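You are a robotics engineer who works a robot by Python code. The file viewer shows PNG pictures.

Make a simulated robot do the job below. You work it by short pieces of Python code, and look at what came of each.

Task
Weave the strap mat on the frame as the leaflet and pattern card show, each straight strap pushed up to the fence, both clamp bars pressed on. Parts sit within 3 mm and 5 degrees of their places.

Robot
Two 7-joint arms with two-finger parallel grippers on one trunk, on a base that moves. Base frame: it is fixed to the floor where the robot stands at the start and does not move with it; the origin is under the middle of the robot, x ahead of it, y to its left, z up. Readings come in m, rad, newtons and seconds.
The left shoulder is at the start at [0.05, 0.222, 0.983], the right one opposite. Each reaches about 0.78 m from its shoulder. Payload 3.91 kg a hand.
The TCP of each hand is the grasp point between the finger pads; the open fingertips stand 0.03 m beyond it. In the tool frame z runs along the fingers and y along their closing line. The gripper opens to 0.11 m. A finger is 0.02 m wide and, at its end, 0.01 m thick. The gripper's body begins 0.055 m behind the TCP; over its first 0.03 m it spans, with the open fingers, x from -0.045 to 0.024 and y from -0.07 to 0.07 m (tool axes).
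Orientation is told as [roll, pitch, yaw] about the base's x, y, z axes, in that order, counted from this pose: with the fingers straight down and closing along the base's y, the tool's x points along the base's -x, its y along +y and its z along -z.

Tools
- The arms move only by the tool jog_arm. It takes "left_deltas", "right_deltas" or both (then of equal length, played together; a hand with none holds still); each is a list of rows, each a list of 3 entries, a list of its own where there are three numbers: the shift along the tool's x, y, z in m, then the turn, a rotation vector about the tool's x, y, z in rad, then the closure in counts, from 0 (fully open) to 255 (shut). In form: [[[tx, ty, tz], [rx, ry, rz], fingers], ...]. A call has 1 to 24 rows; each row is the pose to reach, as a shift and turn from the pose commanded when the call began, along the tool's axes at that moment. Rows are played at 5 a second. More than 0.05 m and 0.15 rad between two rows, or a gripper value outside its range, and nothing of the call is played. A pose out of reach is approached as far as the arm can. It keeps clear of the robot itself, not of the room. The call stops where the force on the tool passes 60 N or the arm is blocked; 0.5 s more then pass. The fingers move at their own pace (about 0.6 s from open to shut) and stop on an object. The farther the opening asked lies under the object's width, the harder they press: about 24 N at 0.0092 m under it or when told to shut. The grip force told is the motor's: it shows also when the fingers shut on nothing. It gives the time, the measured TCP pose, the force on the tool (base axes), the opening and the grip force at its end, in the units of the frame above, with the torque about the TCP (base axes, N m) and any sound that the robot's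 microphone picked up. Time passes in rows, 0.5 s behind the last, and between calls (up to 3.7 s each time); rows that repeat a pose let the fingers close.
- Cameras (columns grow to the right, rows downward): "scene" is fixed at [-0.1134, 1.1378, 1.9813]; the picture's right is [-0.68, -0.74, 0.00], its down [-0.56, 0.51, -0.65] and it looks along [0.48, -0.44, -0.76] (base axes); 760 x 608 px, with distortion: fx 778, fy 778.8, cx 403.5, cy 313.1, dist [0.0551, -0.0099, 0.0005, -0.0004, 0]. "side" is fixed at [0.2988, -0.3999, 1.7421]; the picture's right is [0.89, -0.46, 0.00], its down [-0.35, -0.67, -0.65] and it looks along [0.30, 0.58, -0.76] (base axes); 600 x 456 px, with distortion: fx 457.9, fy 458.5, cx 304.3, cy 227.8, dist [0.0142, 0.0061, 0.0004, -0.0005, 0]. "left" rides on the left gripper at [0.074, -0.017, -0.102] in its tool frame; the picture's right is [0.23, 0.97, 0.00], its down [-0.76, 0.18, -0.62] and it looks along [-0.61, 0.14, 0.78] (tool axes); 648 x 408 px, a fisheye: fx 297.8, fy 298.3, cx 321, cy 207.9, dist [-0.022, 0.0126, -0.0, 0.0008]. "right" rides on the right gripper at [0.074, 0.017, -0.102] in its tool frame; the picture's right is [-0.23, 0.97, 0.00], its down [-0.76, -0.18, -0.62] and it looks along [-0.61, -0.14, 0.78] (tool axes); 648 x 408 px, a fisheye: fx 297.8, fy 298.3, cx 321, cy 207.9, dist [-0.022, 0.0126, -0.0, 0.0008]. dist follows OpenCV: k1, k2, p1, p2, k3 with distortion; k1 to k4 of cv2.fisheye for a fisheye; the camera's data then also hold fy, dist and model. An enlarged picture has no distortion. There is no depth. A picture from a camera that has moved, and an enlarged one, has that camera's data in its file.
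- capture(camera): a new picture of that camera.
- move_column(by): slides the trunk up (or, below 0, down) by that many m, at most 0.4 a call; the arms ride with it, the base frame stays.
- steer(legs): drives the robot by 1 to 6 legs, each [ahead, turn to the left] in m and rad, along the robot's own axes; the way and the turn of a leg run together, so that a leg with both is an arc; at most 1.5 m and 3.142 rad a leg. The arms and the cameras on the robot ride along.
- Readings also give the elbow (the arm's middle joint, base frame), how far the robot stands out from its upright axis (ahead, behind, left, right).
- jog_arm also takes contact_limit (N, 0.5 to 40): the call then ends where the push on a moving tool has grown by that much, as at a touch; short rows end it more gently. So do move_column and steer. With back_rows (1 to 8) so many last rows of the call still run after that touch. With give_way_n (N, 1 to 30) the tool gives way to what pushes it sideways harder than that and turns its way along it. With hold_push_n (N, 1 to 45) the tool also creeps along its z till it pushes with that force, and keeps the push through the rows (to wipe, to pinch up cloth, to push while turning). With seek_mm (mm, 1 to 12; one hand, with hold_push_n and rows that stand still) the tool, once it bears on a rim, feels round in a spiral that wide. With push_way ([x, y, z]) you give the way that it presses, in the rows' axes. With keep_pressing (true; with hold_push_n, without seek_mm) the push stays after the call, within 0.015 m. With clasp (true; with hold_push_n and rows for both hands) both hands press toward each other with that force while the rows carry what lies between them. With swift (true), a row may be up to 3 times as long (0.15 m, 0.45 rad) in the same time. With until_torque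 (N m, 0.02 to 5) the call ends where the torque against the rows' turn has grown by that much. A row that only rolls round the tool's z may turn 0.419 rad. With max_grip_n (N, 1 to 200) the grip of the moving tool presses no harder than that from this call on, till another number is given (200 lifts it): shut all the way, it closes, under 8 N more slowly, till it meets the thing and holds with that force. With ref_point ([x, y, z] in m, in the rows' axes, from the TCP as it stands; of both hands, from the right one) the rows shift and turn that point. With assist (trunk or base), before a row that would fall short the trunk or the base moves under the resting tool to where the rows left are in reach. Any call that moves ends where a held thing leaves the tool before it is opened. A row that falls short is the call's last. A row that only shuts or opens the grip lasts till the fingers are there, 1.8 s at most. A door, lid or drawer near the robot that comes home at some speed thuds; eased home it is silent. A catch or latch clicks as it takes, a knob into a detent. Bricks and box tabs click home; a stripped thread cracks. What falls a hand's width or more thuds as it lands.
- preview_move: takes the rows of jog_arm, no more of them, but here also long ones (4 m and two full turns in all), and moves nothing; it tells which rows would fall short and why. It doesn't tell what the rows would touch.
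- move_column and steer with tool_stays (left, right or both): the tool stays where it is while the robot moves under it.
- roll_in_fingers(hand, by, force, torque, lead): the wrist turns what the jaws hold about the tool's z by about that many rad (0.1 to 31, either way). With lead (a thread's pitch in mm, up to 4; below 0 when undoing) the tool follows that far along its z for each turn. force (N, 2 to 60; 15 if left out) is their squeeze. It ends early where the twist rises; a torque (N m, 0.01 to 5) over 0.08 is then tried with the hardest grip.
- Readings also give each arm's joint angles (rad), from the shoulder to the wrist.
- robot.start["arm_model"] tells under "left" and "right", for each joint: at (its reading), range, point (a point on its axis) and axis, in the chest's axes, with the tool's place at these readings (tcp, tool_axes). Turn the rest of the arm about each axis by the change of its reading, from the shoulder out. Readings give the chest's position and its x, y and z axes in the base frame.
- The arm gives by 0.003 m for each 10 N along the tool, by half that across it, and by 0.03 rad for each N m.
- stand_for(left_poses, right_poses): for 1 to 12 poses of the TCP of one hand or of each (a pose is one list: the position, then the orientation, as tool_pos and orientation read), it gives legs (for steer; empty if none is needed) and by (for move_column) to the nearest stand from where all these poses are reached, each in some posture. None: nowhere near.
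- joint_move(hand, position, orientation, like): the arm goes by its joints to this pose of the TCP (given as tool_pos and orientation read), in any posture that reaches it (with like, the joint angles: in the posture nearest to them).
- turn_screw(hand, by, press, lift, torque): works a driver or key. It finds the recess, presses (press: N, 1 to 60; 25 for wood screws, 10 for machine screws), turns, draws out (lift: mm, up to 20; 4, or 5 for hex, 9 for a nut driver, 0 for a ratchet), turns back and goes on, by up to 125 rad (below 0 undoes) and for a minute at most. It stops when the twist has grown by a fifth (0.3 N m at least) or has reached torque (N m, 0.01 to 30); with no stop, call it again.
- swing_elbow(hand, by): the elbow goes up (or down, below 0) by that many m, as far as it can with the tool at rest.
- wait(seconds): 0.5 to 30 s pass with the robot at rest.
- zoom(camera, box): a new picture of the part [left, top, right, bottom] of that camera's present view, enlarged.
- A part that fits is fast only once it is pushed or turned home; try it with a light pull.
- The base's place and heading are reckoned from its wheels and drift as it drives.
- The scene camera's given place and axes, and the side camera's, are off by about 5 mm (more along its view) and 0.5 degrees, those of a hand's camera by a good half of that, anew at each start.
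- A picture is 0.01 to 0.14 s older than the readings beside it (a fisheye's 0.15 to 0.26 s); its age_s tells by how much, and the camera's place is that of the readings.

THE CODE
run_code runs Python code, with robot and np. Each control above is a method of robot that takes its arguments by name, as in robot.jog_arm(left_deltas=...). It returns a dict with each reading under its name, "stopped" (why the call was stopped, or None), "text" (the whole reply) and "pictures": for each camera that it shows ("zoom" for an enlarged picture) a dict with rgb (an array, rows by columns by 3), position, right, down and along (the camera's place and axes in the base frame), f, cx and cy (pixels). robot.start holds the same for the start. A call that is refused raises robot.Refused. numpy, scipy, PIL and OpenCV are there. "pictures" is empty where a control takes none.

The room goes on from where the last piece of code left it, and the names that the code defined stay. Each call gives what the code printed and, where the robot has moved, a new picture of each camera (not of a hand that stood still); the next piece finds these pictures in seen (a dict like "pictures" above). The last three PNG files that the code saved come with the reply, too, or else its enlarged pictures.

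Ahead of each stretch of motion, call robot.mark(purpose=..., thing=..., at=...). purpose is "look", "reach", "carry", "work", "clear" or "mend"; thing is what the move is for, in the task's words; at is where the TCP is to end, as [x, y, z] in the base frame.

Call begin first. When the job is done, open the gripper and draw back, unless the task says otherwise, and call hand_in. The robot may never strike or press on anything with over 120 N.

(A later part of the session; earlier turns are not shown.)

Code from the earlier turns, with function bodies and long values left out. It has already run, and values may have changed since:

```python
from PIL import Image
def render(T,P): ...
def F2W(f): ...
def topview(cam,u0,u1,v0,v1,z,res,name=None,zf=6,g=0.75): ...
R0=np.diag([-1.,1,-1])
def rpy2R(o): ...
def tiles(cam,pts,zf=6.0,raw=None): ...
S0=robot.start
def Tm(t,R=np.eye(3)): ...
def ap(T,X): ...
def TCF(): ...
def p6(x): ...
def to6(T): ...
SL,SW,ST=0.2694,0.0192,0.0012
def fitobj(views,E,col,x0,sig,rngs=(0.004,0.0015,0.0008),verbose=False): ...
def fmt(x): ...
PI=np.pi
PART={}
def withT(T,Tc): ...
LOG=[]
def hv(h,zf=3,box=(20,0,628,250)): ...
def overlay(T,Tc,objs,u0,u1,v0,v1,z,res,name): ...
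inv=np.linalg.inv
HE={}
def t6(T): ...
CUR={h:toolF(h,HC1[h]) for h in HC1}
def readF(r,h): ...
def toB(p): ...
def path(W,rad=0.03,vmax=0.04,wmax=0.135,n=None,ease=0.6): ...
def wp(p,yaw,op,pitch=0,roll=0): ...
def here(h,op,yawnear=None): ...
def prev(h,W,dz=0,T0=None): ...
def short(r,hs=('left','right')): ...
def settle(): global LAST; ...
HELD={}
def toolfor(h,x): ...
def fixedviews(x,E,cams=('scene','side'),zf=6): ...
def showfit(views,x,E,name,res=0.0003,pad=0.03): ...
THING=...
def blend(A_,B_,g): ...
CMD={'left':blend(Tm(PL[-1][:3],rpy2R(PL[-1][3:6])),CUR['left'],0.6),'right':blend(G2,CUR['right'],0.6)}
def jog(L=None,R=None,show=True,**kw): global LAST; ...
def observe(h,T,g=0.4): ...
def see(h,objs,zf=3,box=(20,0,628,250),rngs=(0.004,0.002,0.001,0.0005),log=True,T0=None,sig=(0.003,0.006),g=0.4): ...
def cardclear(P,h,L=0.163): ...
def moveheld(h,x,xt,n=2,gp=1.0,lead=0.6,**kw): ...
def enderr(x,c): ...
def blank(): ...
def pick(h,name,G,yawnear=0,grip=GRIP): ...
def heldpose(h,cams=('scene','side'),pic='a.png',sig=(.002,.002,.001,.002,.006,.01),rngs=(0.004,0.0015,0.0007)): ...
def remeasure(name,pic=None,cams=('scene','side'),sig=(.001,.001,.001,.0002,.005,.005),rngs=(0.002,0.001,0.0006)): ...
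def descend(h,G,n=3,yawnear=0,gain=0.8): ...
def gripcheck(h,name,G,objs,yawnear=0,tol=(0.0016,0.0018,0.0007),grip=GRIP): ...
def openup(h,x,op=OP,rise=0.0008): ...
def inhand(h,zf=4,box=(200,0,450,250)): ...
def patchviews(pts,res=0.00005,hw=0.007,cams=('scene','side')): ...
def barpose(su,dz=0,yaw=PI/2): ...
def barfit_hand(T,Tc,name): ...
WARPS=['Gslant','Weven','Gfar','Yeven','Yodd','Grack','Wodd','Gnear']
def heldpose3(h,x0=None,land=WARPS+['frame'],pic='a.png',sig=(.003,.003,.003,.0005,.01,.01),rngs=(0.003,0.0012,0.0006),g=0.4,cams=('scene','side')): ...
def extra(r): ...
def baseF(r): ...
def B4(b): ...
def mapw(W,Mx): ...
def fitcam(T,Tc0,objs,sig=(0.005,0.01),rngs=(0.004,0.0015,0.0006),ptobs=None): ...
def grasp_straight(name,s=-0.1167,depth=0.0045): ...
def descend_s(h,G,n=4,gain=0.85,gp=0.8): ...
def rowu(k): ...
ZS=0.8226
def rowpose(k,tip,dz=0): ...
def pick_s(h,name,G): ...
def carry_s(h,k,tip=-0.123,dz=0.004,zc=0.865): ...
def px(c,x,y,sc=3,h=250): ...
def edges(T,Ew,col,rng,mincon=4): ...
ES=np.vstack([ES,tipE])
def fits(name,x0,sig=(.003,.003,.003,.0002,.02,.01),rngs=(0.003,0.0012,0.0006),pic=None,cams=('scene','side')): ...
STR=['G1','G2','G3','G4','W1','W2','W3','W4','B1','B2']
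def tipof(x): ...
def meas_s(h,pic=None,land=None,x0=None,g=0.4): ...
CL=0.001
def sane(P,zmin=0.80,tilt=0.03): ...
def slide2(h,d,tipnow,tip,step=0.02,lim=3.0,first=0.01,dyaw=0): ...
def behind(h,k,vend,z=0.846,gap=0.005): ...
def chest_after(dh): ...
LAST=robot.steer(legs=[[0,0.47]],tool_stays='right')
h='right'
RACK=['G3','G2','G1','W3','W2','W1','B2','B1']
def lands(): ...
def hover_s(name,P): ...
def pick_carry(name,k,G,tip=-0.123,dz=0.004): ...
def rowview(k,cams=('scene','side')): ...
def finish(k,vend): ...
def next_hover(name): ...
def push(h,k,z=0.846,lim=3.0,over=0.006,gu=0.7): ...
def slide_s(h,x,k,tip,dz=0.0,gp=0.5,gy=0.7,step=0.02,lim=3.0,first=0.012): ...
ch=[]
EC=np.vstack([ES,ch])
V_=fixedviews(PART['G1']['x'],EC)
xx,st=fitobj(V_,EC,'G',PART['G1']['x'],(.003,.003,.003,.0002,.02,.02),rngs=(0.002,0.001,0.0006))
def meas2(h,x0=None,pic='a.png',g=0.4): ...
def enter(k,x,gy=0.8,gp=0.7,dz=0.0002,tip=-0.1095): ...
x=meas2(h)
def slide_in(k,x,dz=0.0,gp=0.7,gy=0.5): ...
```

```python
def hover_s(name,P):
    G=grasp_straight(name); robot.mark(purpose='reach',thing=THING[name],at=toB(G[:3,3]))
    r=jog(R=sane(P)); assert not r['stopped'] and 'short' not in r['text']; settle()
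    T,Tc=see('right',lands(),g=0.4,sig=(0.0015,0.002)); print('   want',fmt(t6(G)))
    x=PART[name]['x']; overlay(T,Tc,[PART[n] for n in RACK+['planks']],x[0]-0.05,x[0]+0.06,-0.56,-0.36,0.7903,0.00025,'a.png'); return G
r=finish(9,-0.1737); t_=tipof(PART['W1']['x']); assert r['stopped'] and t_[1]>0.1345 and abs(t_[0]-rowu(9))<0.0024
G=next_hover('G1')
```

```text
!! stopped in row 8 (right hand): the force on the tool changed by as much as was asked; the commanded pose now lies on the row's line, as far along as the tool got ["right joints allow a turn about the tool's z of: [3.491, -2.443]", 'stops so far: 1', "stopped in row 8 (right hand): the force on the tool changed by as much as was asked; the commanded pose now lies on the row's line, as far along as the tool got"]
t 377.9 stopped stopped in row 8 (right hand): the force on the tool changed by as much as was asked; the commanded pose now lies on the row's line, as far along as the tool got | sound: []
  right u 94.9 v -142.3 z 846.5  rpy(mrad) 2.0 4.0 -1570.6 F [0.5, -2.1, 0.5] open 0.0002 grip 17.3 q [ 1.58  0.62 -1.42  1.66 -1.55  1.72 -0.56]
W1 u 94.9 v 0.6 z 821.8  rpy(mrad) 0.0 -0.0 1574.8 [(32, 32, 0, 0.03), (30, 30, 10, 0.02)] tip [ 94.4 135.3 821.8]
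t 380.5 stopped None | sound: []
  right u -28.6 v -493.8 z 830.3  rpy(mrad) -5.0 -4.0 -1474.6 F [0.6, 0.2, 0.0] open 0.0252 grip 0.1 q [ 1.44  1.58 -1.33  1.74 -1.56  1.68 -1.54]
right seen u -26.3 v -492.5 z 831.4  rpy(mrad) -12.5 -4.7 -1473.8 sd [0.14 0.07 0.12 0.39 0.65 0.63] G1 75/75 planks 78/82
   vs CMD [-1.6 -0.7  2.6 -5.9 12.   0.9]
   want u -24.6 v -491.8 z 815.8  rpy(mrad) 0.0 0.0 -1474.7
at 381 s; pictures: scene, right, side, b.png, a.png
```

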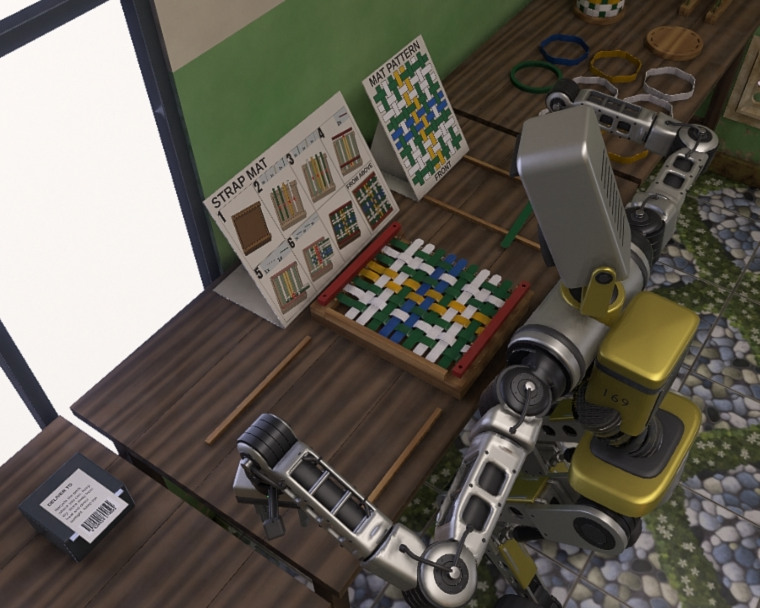

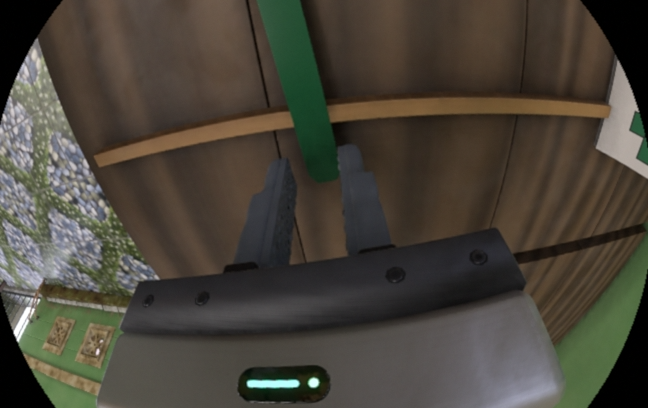

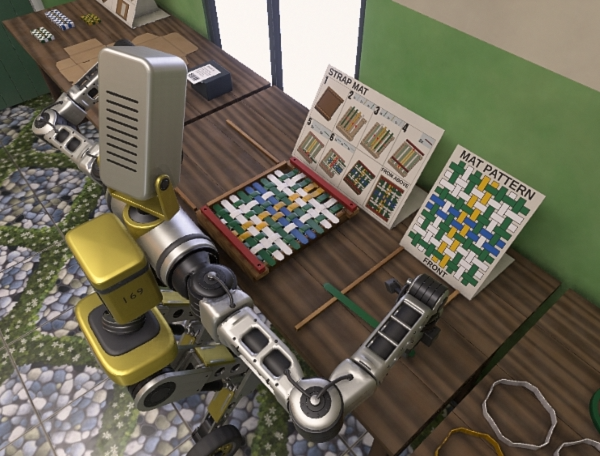

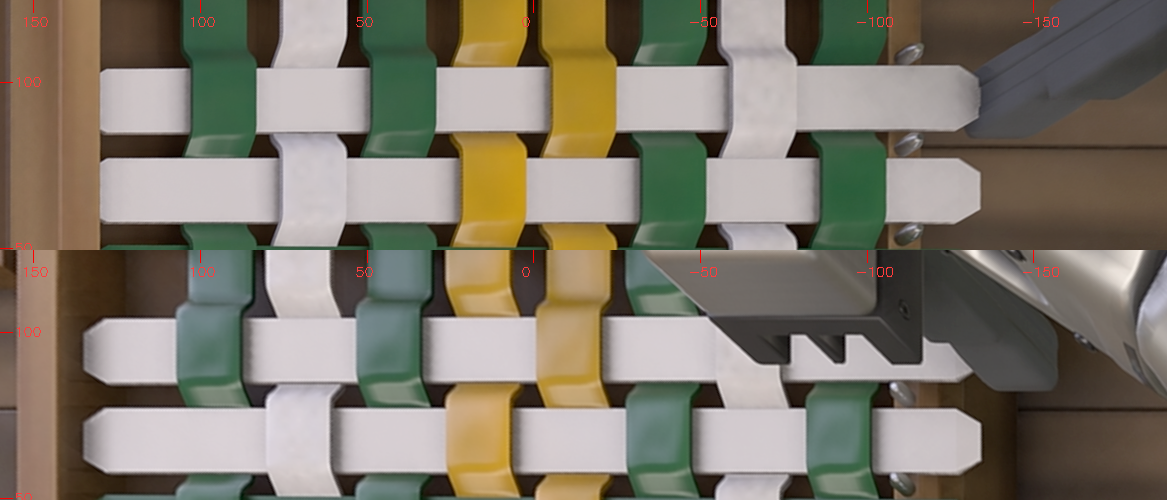

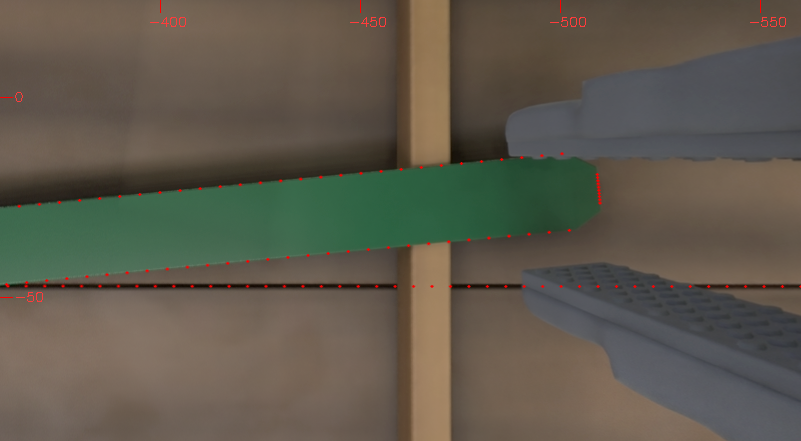

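```python
LOG.pop(); CUR[h]=Tm([-0.0268,-0.4926,0.831],rpy2R([-0.006,-0.0045,-1.474]))
CMD[h]=blend(CUR[h],Tm([-0.0246,-0.4918,0.8288],rpy2R([0,0,-1.4747])),0.6)
def pick_carry(name,k,G,tip=-0.123,dz=0.004):
    h='right'; pick_s(h,name,G); RACK.remove(name)
    P=sane(carry_s(h,k,tip,dz)); t=prev(h,P); assert t.startswith('every'),t
    assert cardclear(P,h,0.135)>0.012
    robot.mark(purpose='carry',thing=THING[name],at=toB(toolfor(h,rowpose(k,0.1025))[:3,3]))
    r=jog(R=P); assert not r['stopped'] and 'short' not in r['text']; settle()
    return meas2(h)
x=pick_carry('G1',10,G)
```

```text
t 382.6 stopped None | sound: []
  right u -22.5 v -491.4 z 815.7  rpy(mrad) 6.0 -1.0 -1471.6 F [-0.9, 0.2, 0.6] open 0.0184 grip 10.7 q [ 1.41  1.58 -1.35  1.74 -1.56  1.62 -1.54]
G1 in hand u 116.8 v 0.5 z 25.4  rpy(mrad) 3.6 -0.9 -3141.3
t 384.6 stopped None | sound: []
  right u 123.2 v -372.8 z 852.4  rpy(mrad) 0.0 -6.0 -1570.6 F [0.1, -0.6, -0.1] open 0.0184 grip 10.7 q [ 1.55  0.99 -1.35  1.39 -1.62  1.77 -1.21]
G1 fixed u 121.7 v -256.8 z 828.2  rpy(mrad) 0.0 2.1 1578.6 [(58, 58, 10, 0.02), (55, 55, 20, 0.04)] tip [ 120.7 -122.1  827.9] 
   via reading u 121.6 v -256.6 z 825.5  rpy(mrad) 0.0 3.4 1578.7 [(71, 71, 15, 0.01)] in hand u 116.9 v -1.1 z 26.2  rpy(mrad) 2.0 -2.6 3135.8
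   vs CMD [ 1.9  1.   2.8 -3.8 -1.6  1.8]
at 385 s; pictures: scene, right, side, a.png
```

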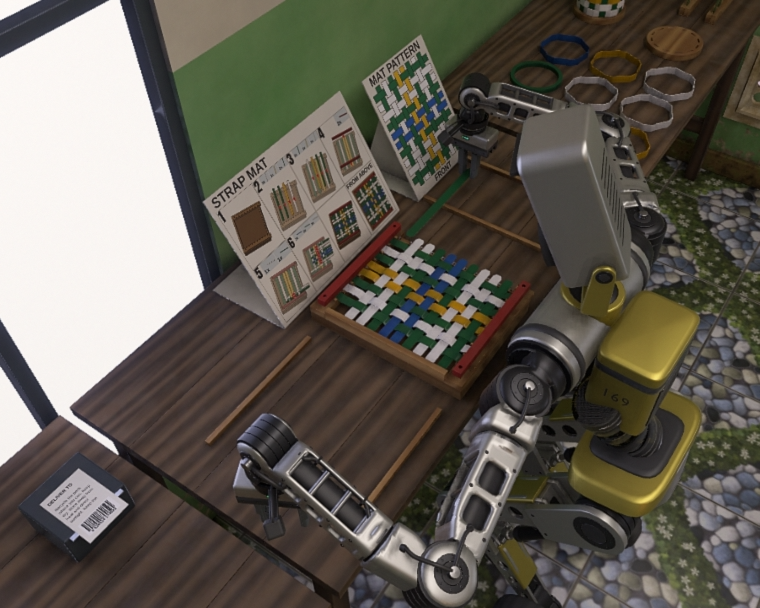

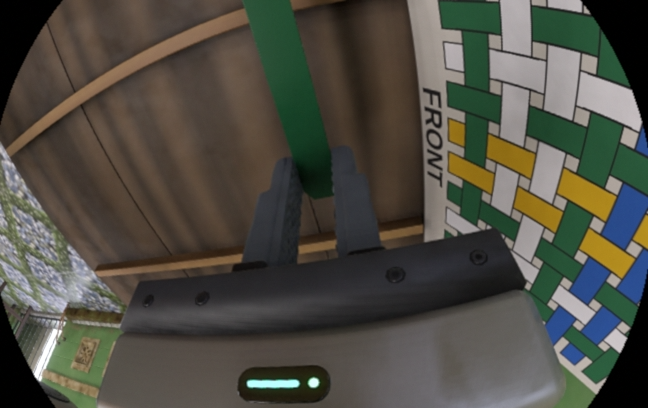

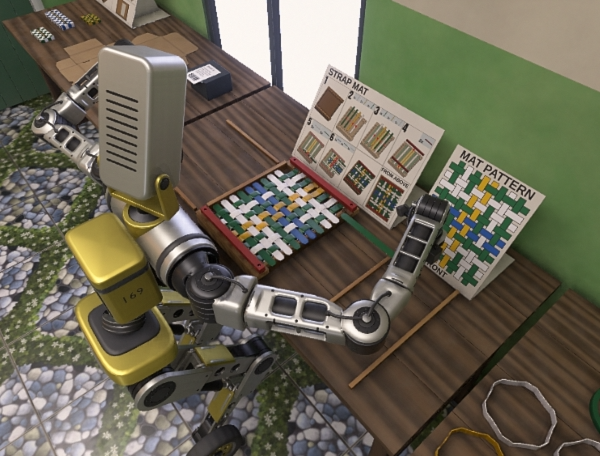

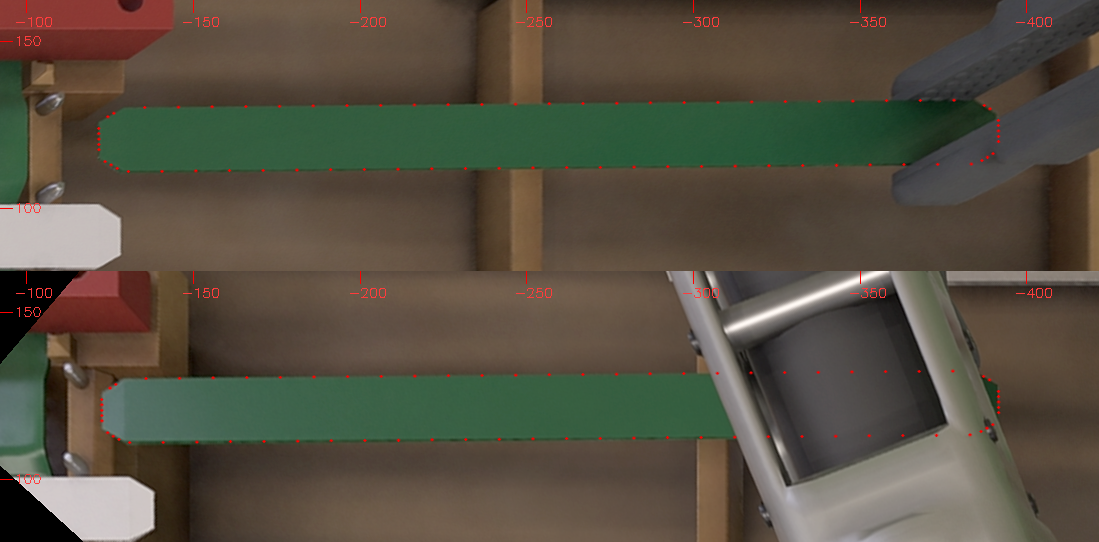

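```python
x=enter(10,x,gy=0.7,gp=0.5,dz=-0.0002)
assert abs(x[4])<0.007 and abs(x[5]-PI/2)<0.008 and abs(tipof(x)[2]-ZS)<0.0009
xp=slide_in(10,x,dz=0.0002,gp=0.4,gy=0.4)
```

```text
t 386.0 stopped None | sound: []
  right u 122.5 v -361.3 z 846.5  rpy(mrad) -2.0 -6.0 -1568.6 F [0.0, -1.0, 0.3] open 0.0184 grip 10.3 q [ 1.53  0.98 -1.35  1.42 -1.62  1.76 -1.17]
G1 fixed u 122.1 v -244.5 z 821.4  rpy(mrad) 0.0 -1.1 1575.1 [(58, 58, 10, 0.06), (46, 46, 10, 0.09)] tip [ 121.5 -109.8  821.5] 
   via reading u 122.1 v -244.7 z 819.9  rpy(mrad) 0.0 0.5 1569.3 [(71, 71, 15, 0.02)] in hand u 116.8 v -1.0 z 26.1  rpy(mrad) 2.0 -3.5 3136.3
   vs CMD [ 2.   0.3  0.4 -1.  -1.   3.4]
Traceback (most recent call last):
  File "code149", line 2, in <module>
    assert abs(x[4])<0.007 and abs(x[5]-PI/2)<0.008 and abs(tipof(x)[2]-ZS)<0.0009
           ^^^^^^^^^^^^^^^^^^^^^^^^^^^^^^^^^^^^^^^^^^^^^^^^^^^^^^^^^^^^^^^^^^^^^^^
AssertionError
at 387 s; pictures: scene, right, side, a.png
```

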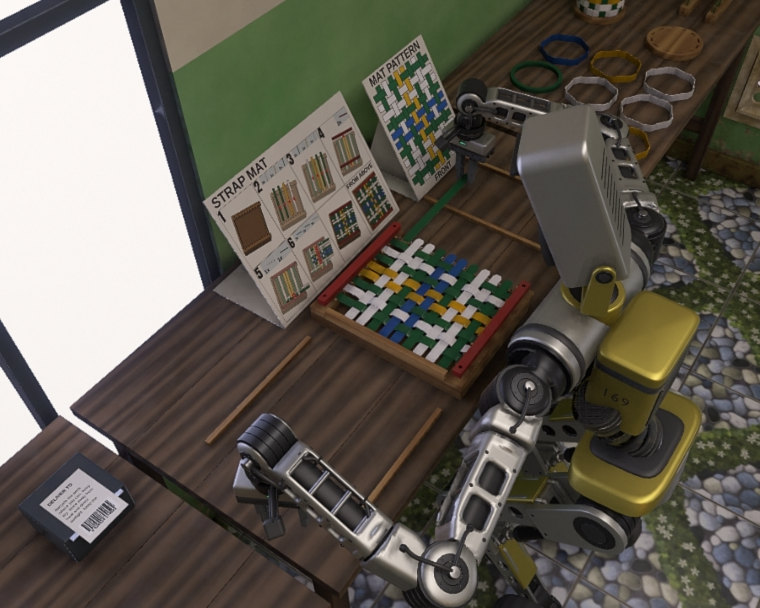

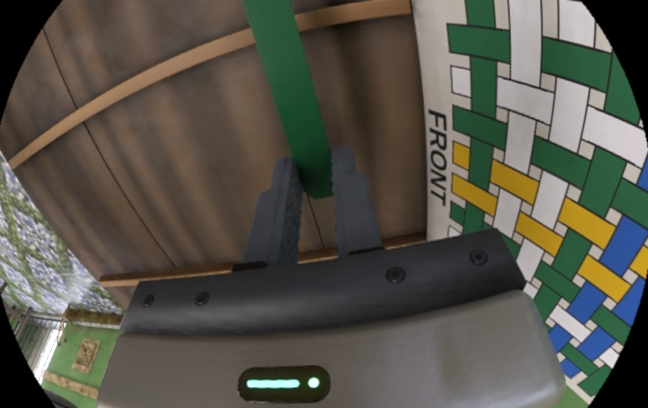

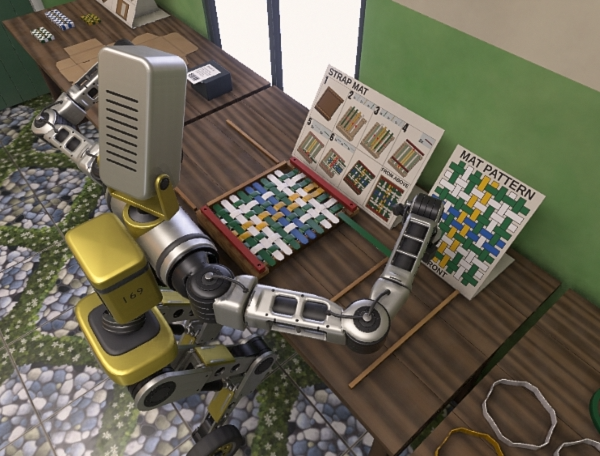

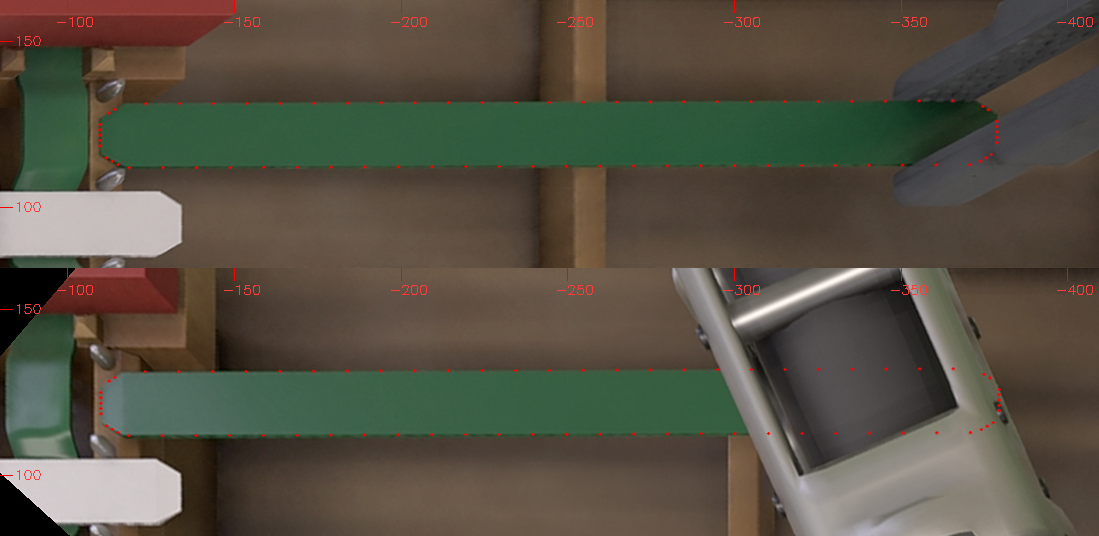

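```python
xp=slide_in(10,x,dz=0.0002,gp=0.2,gy=0.4)
```

```text
t 395.5 stopped None | sound: []
  right u 121.8 v -150.8 z 849.1  rpy(mrad) -3.0 -7.0 -1576.6 F [-0.8, 0.7, -1.8] open 0.0183 grip 11.1 q [ 1.56  0.58 -1.38  1.53 -1.59  1.76 -0.64]
right seen u 121.7 v -153.0 z 847.9  rpy(mrad) -3.6 -4.1 -1577.2 sd [0.06 0.08 0.09 0.61 0.36 0.22] Gslant 0/0 Weven 0/0 Gfar 0/0 Yeven 0/0 Yodd 4/11 Grack 7/20 Wodd 0/33 Gnear 19/33 barR 4/17 barL 22/57 G2 13/36 G3 27/42 G4 17/28 W1 35/45 W2 33/46 W3 42/42 W4 11/33 B1 25/48 B2 19/45
   vs CMD [ 0.5 -3.4 -1.1 -2.   1.  -1.6]
pred u 121.3 v -36.3 z 821.3  rpy(mrad) 1.6 0.5 1569.7 end [ 121.1 -171.   821.4]
t 396.0 stopped None | sound: []
  right u 121.8 v -151.0 z 849.1  rpy(mrad) -3.0 -7.0 -1576.6 F [-0.5, 0.3, -1.5] open 0.0183 grip 10.5 q [ 1.56  0.58 -1.38  1.53 -1.59  1.76 -0.64]
at 396 s; pictures: scene, right, side, b.png, a.png
```

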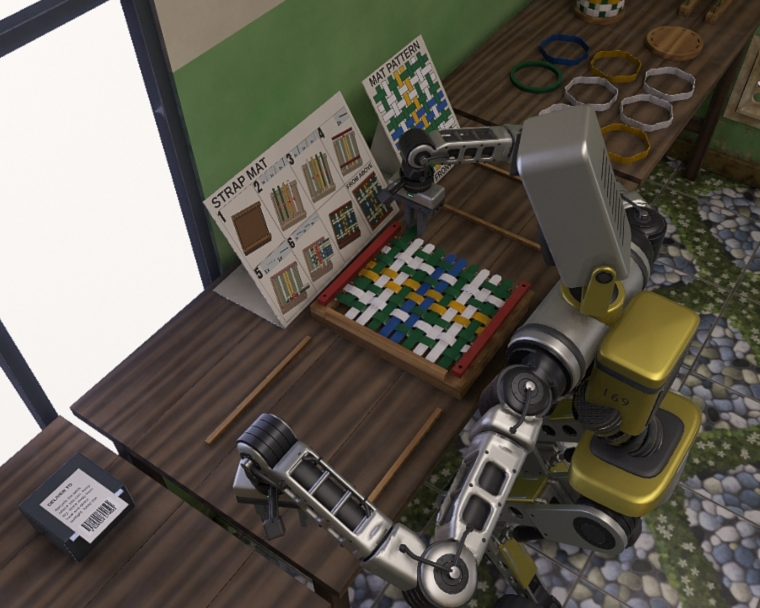

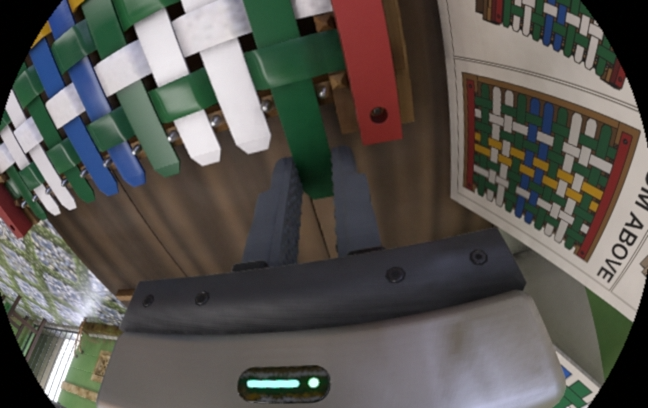

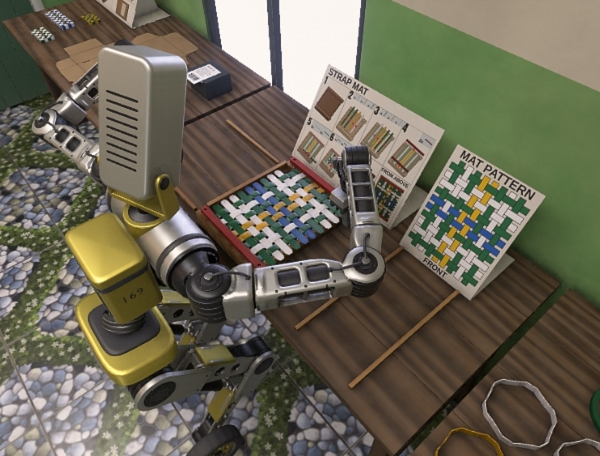

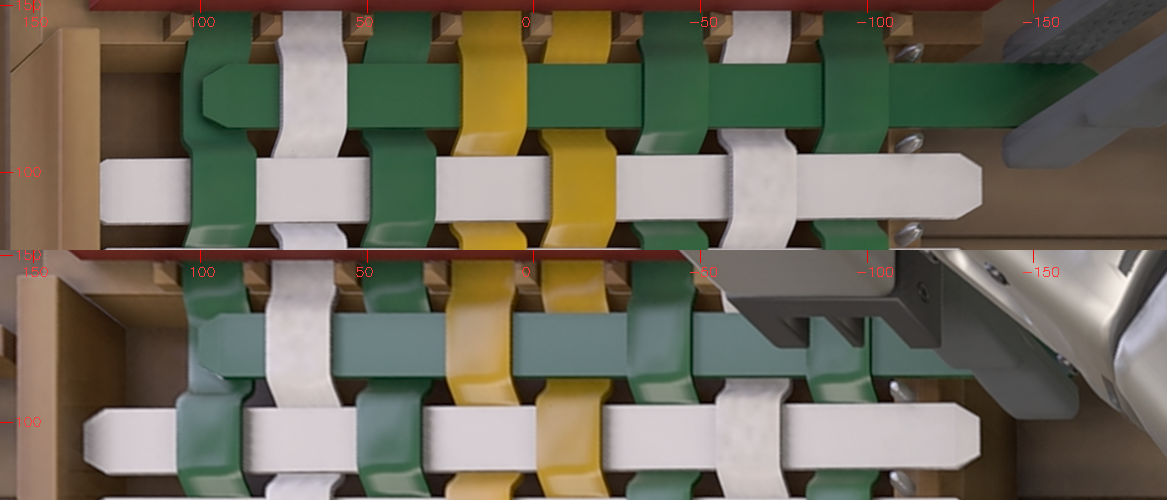

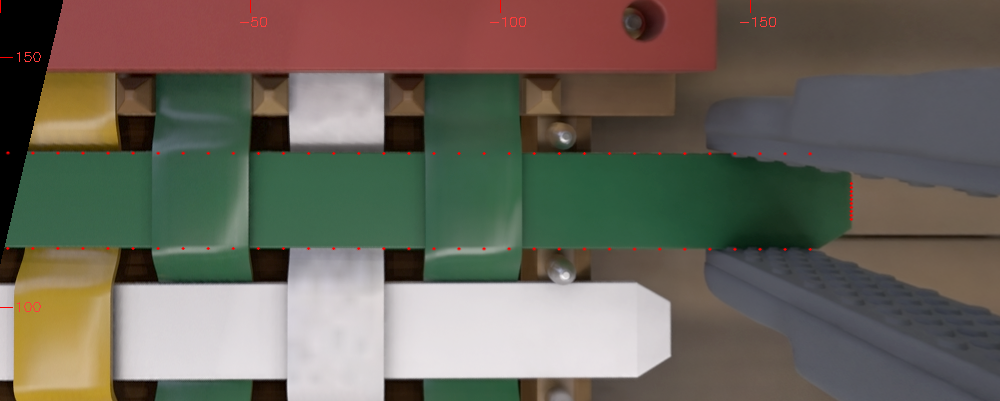

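```python
CUR[h]=Tm([0.0001,0.0003,0.0012])@CUR[h]
r=finish(10,-0.1705); t_=tipof(PART['G1']['x']); print(t_)
```

```text
!! stopped in row 10 (right hand): the force on the tool changed by as much as was asked; the commanded pose now lies on the row's line, as far along as the tool got ["right joints allow a turn about the tool's z of: [3.665, -2.269]", 'stops so far: 1', "stopped in row 10 (right hand): the force on the tool changed by as much as was asked; the commanded pose now lies on the row's line, as far along as the tool got"]
t 400.6 stopped stopped in row 10 (right hand): the force on the tool changed by as much as was asked; the commanded pose now lies on the row's line, as far along as the tool got | sound: []
  right u 121.2 v -142.4 z 844.6  rpy(mrad) -1.0 -7.0 -1576.6 F [0.5, -2.3, 0.3] open 0.0 grip 17.3 q [ 1.55  0.56 -1.38  1.53 -1.6   1.75 -0.62]
G1 u 121.5 v 0.7 z 821.5  rpy(mrad) -0.0 -0.2 1569.7 [(37, 38, 9, 0.05), (26, 26, 10, 0.05)] tip [121.7 135.4 821.5]
[0.1217 0.1354 0.8215]
at 401 s; pictures: scene, right, side, b.png
```

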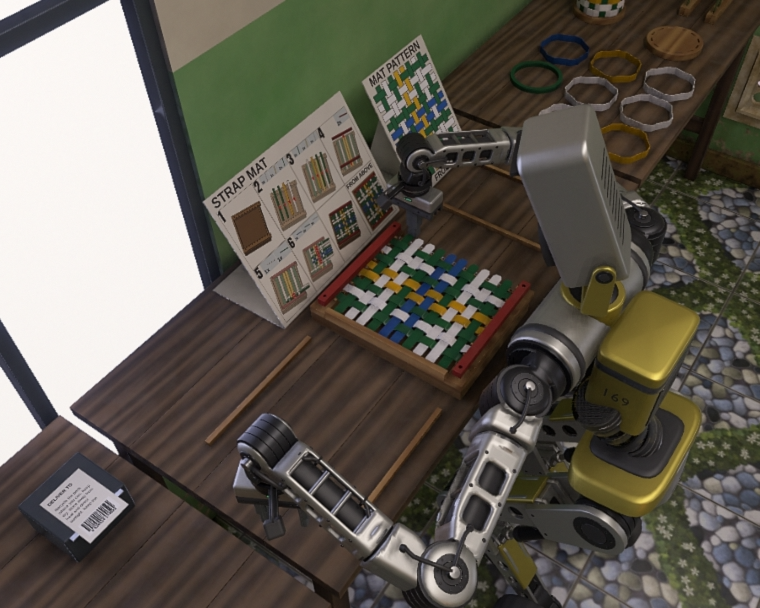

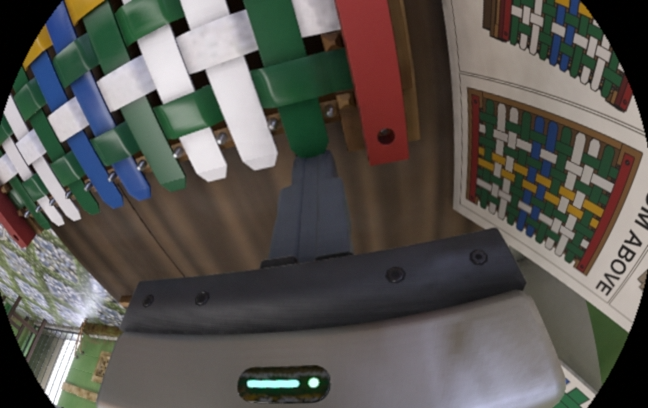

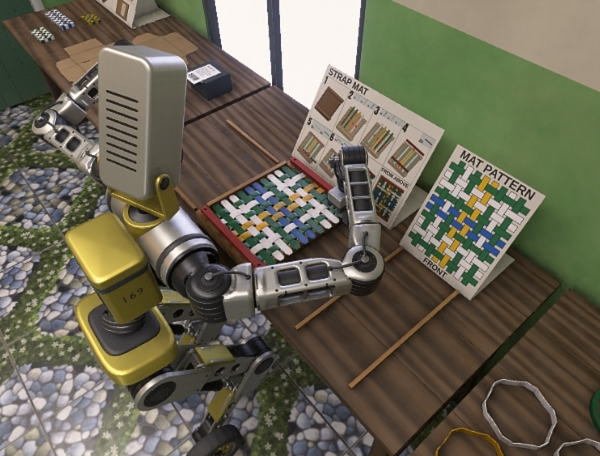

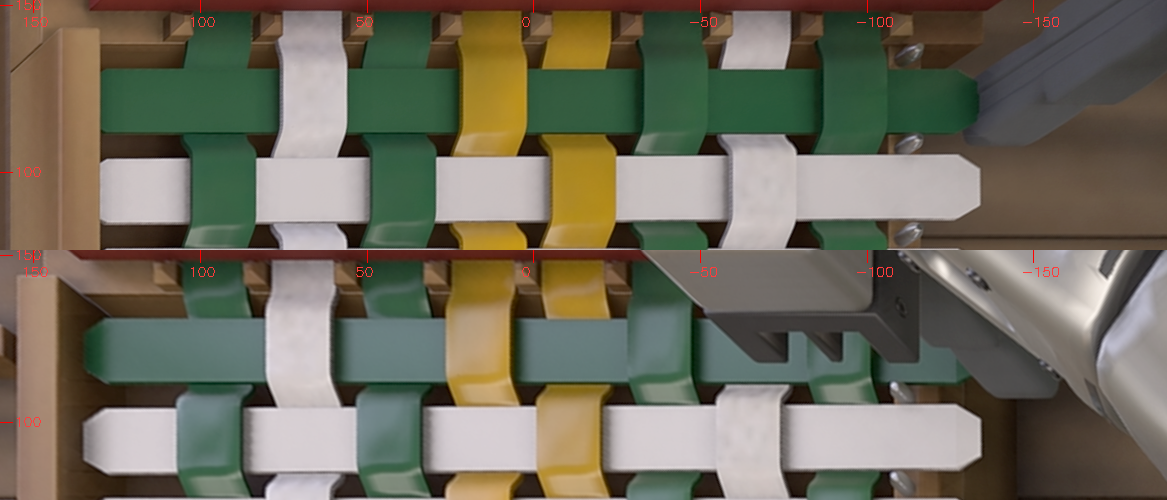

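```python
c=here(h,CL,-PI/2)
P=path([c,c+[0,-0.045,0.008,0,0,0,0],wp([-0.02,-0.48,0.91],-PI/2,0.08)],rad=0.03,vmax=0.045); P[:2,6]=CL; P[2:,6]=0.08
t=prev(h,sane(P)); assert t.startswith('every'),t
robot.mark(purpose='clear',thing=THING['G1'],at=toB(P[-1,:3])); jog(R=P); settle(); short(LAST)
ROWS=['G4','W4','W3','G3','B2','B1','G2','W2','W1','G1']
for k,n in enumerate(ROWS,1):
    V_=fixedviews(PART[n]['x'],ES); xx,st=fitobj(V_,ES,PART[n]['col'],PART[n]['x'],(.001,.002,.001,.0002,.003,.004),rngs=(0.002,0.001,0.0006))
    print('row',k,n,'du %.1f  tip v %.1f  z %.1f  yaw %.2f deg'%((xx[0]-rowu(k))*1e3,tipof(xx)[1]*1e3,xx[2]*1e3,np.degrees(xx[5]-PI/2)),st)
for n in WARPS+['barR','barL']:
    o=PART[n]; V_=fixedviews(o['x'],o['E']); xx,st=fitobj(V_,o['E'],o['col'],o['x'],(.001,.001,.001,.0002,.005,.005),rngs=(0.002,0.001,0.0006)); print(n,fmt(xx),st)
_=topview('side',-0.18,0.18,-0.16,0.16,0.8218,0.00035,'a.png'); _=topview('scene',-0.18,0.18,-0.16,0.16,0.8218,0.00035,'b.png')
vv,ss=np.meshgrid(np.linspace(-0.262,-0.514,720),np.linspace(0.36,0,1028)); zz=0.777+ss*0.870; Pc=F2W(np.stack([0.195+0.566*(zz-0.777),vv,zz],-1).reshape(-1,3)).reshape(*vv.shape,3)
Image.fromarray(render(tiles('side',Pc[::20,::20],zf=5),Pc)).save('c.png')
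```

```text
t 403.4 stopped None | sound: []
  right u -22.5 v -477.4 z 907.8  rpy(mrad) -1.0 5.0 -1566.6 F [0.7, 0.3, 0.8] open 0.0799 grip 0.2 q [ 1.56  1.5  -1.19  1.7  -1.52  1.94 -1.39]
t 403.9 stopped None | sound: []
  left u -95.0 v 542.6 z 901.6  rpy(mrad) -5.0 -4.0 -1091.6 F [0.3, -0.1, -0.1] open 0.0497 grip 0.0 q [ 1.91  1.83 -1.47  1.82  1.6  -2.   -1.08]
  right u -22.5 v -477.3 z 907.6  rpy(mrad) -1.0 5.0 -1568.6 F [-0.6, 1.1, 0.2] open 0.0799 grip 0.0 q [ 1.56  1.5  -1.19  1.7  -1.52  1.94 -1.39]
row 1 G4 du 1.3  tip v 135.6  z 821.7  yaw 0.08 deg [(66, 67, 10, 0.08), (80, 84, 20, 0.08)]
row 2 W4 du 0.3  tip v 135.5  z 821.8  yaw -0.10 deg [(78, 78, 10, 0.03), (75, 75, 18, 0.04)]
row 3 W3 du 1.1  tip v 135.4  z 821.8  yaw -0.31 deg [(76, 76, 10, 0.04), (60, 60, 20, 0.03)]
row 4 G3 du 0.2  tip v 135.5  z 821.7  yaw -0.16 deg [(62, 62, 10, 0.06), (50, 54, 20, 0.05)]
row 5 B2 du 0.7  tip v 135.4  z 821.8  yaw -0.12 deg [(55, 55, 10, 0.04), (55, 55, 20, 0.06)]
row 6 B1 du -0.0  tip v 135.4  z 821.8  yaw -0.20 deg [(44, 44, 10, 0.04), (55, 55, 20, 0.04)]
row 7 G2 du 0.6  tip v 135.2  z 821.7  yaw -0.20 deg [(37, 37, 10, 0.05), (46, 51, 20, 0.05)]
row 8 W2 du 0.0  tip v 135.3  z 821.9  yaw -0.03 deg [(42, 42, 10, 0.04), (51, 51, 20, 0.04)]
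row 9 W1 du 0.5  tip v 135.4  z 821.9  yaw 0.26 deg [(41, 41, 10, 0.02), (52, 52, 20, 0.03)]
row 10 G1 du -0.0  tip v 135.5  z 821.7  yaw -0.12 deg [(37, 37, 10, 0.04), (47, 47, 20, 0.05)]
Gslant u 0.6 v 95.0 z 822.7  rpy(mrad) -0.0 -0.5 -0.3 [(10, 10, 0, 0.04), (11, 12, 0, 0.05)]
Weven u 0.2 v 68.1 z 823.0  rpy(mrad) 0.0 0.0 -3142.2 [(14, 14, 0, 0.03), (15, 15, 0, 0.01)]
Gfar u -0.3 v 41.2 z 822.7  rpy(mrad) 0.0 0.2 -0.6 [(10, 10, 0, 0.04), (10, 10, 0, 0.04)]
Yeven u -0.3 v 14.3 z 822.8  rpy(mrad) -0.0 0.1 -3142.3 [(21, 21, 0, 0.05), (24, 24, 0, 0.05)]
Yodd u 0.9 v -12.7 z 822.8  rpy(mrad) 0.0 0.1 -0.8 [(21, 21, 0, 0.06), (21, 21, 0, 0.03)]
Grack u 0.3 v -39.8 z 822.8  rpy(mrad) -0.0 1.0 3140.1 [(13, 13, 0, 0.07), (12, 13, 0, 0.07)]
Wodd u 0.0 v -66.5 z 823.0  rpy(mrad) -0.0 -0.2 -0.7 [(13, 13, 0, 0.02), (14, 14, 0, 0.01)]
Gnear u 0.3 v -93.9 z 822.8  rpy(mrad) 0.0 0.6 3144.4 [(12, 12, 0, 0.04), (11, 12, 0, 0.08)]
barR u -155.9 v -0.1 z 838.8  rpy(mrad) 0.0 -2.5 1570.6 [(128, 128, 20, 0.04), (91, 127, 10, 0.11)]
barL u 156.4 v 0.4 z 838.5  rpy(mrad) -0.0 4.0 1568.0 [(111, 125, 10, 0.04), (106, 126, 20, 0.06)]
at 404 s; pictures: scene, right, side, a.png, b.png, c.png
```

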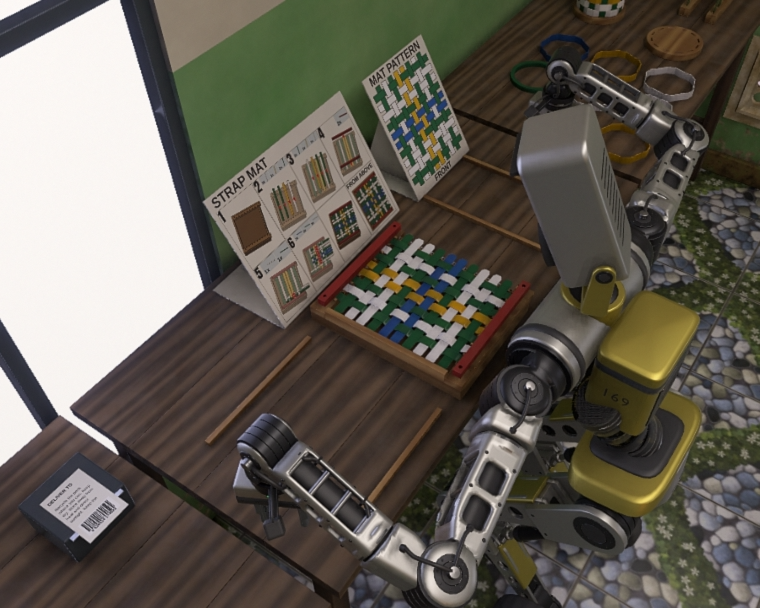

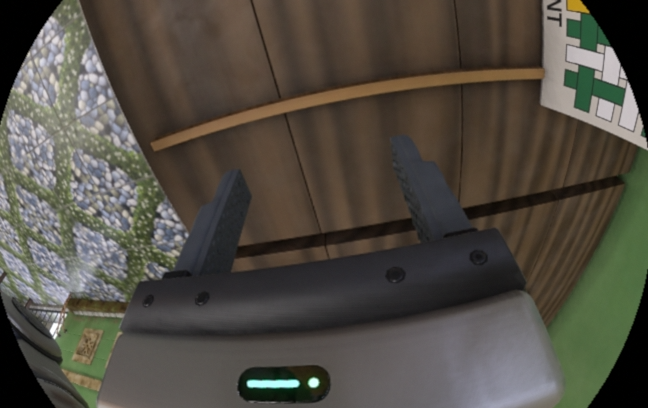

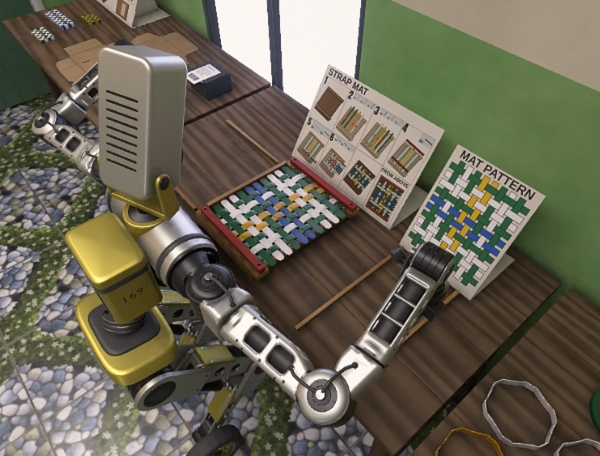

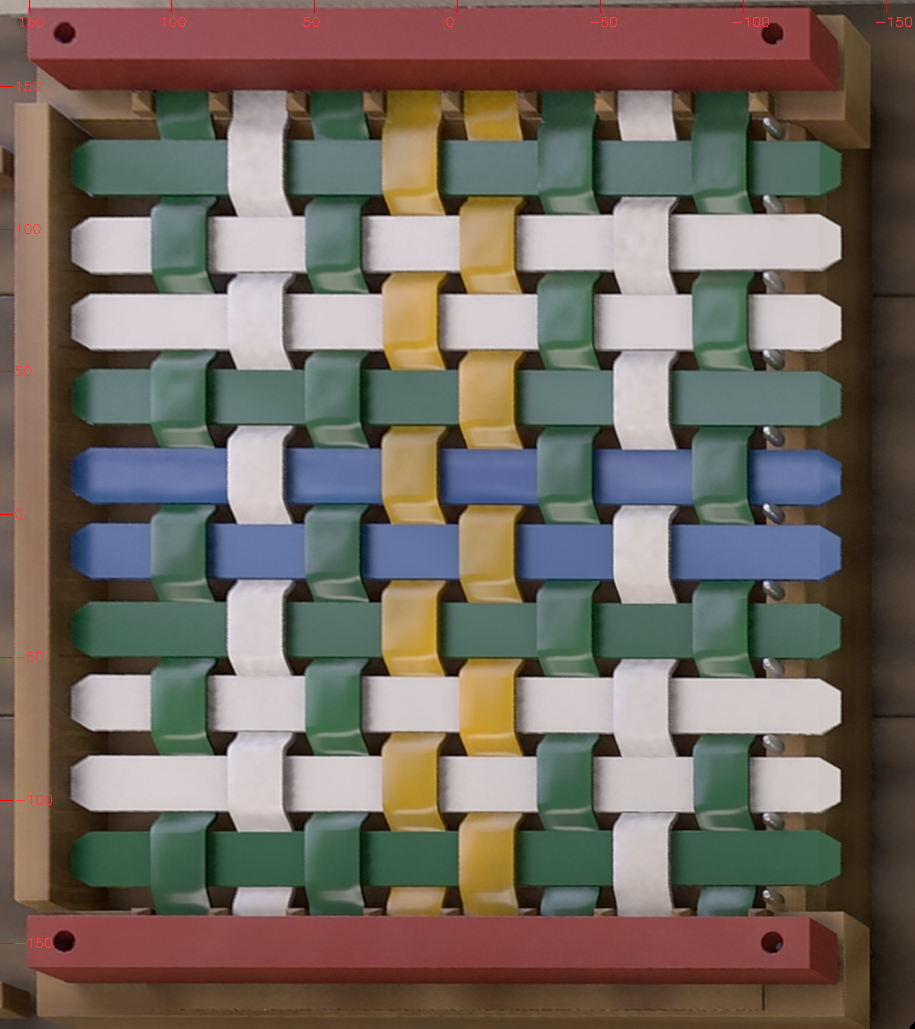

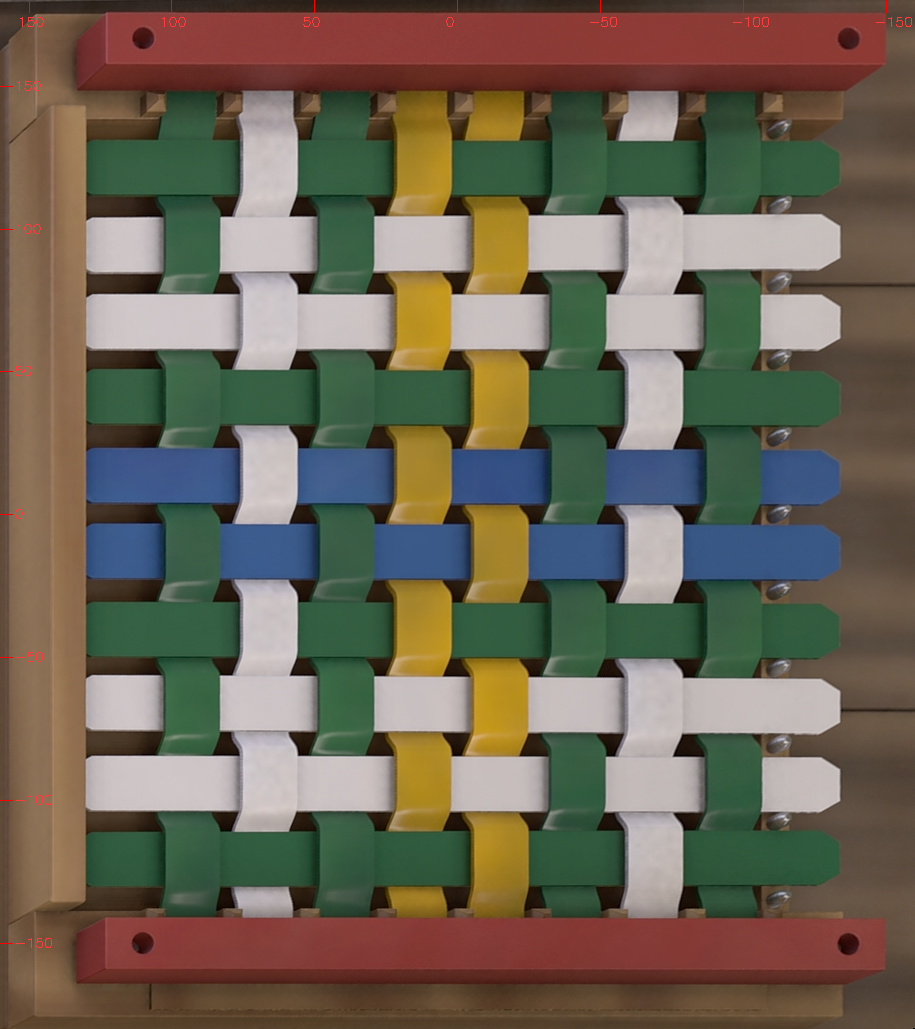

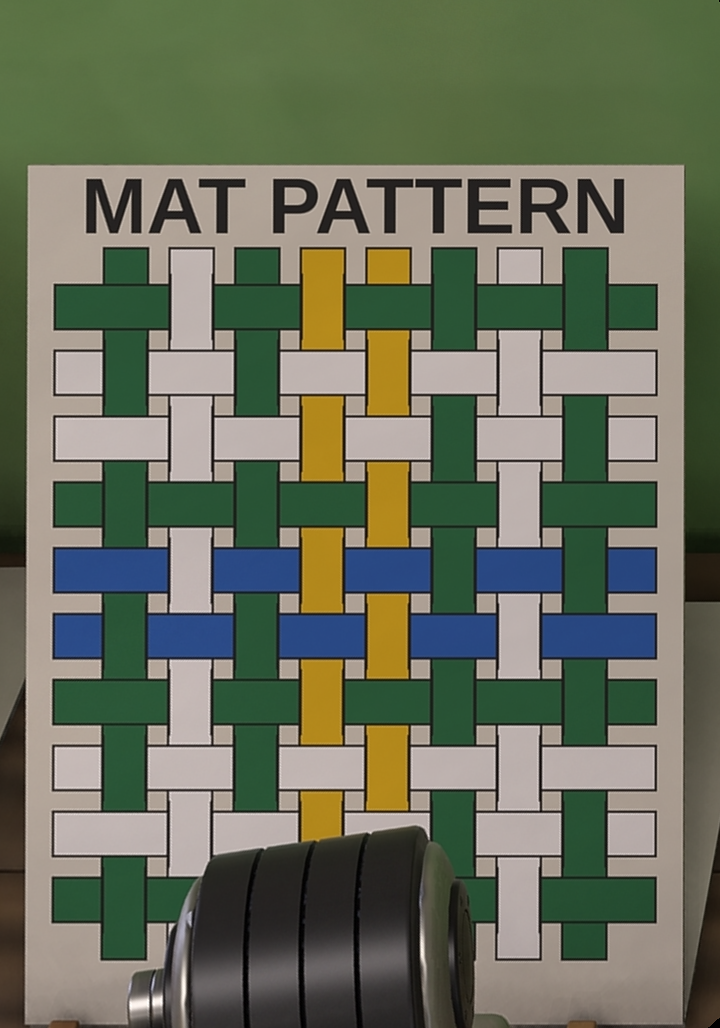

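```python
for cam,nm in (('scene','a.png'),('side','b.png')):
    a=np.asarray(S0['pictures'][cam]['rgb']); b=np.asarray(robot.capture(camera=cam)['pictures'][cam]['rgb'])
    Image.fromarray(np.hstack([a,b,(np.abs(a.astype(int)-b)*3).clip(0,255).astype(np.uint8)])).save(nm)
```

```text
at 404 s; pictures: b.png
```

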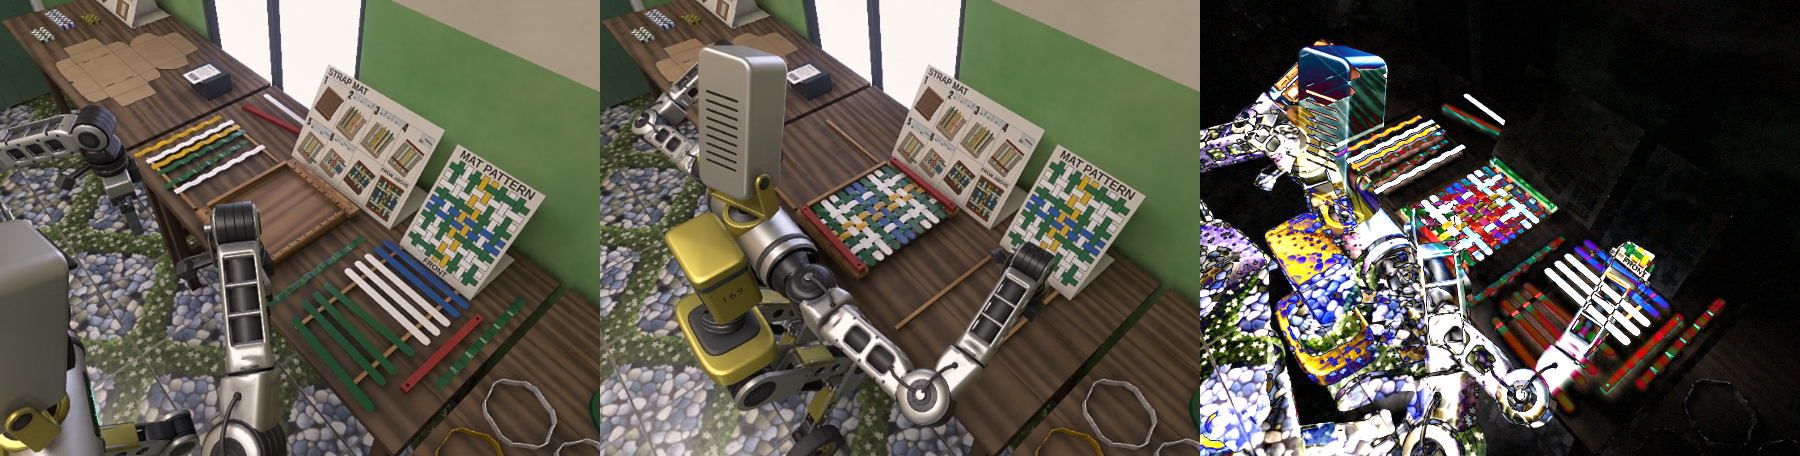

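View a.png

```text
The path a.png is not an absolute path, it should start with `/`. Maybe you meant /a.png?
```

```python
a=np.asarray(S0['pictures']['scene']['rgb']); b=np.asarray(robot.capture(camera='scene')['pictures']['scene']['rgb'])
Image.fromarray(np.hstack([a,(np.abs(a.astype(int)-b)*3).clip(0,255).astype(np.uint8)])).resize((1292,517)).save('c.png')
```

```text
at 404 s; pictures: c.png
```

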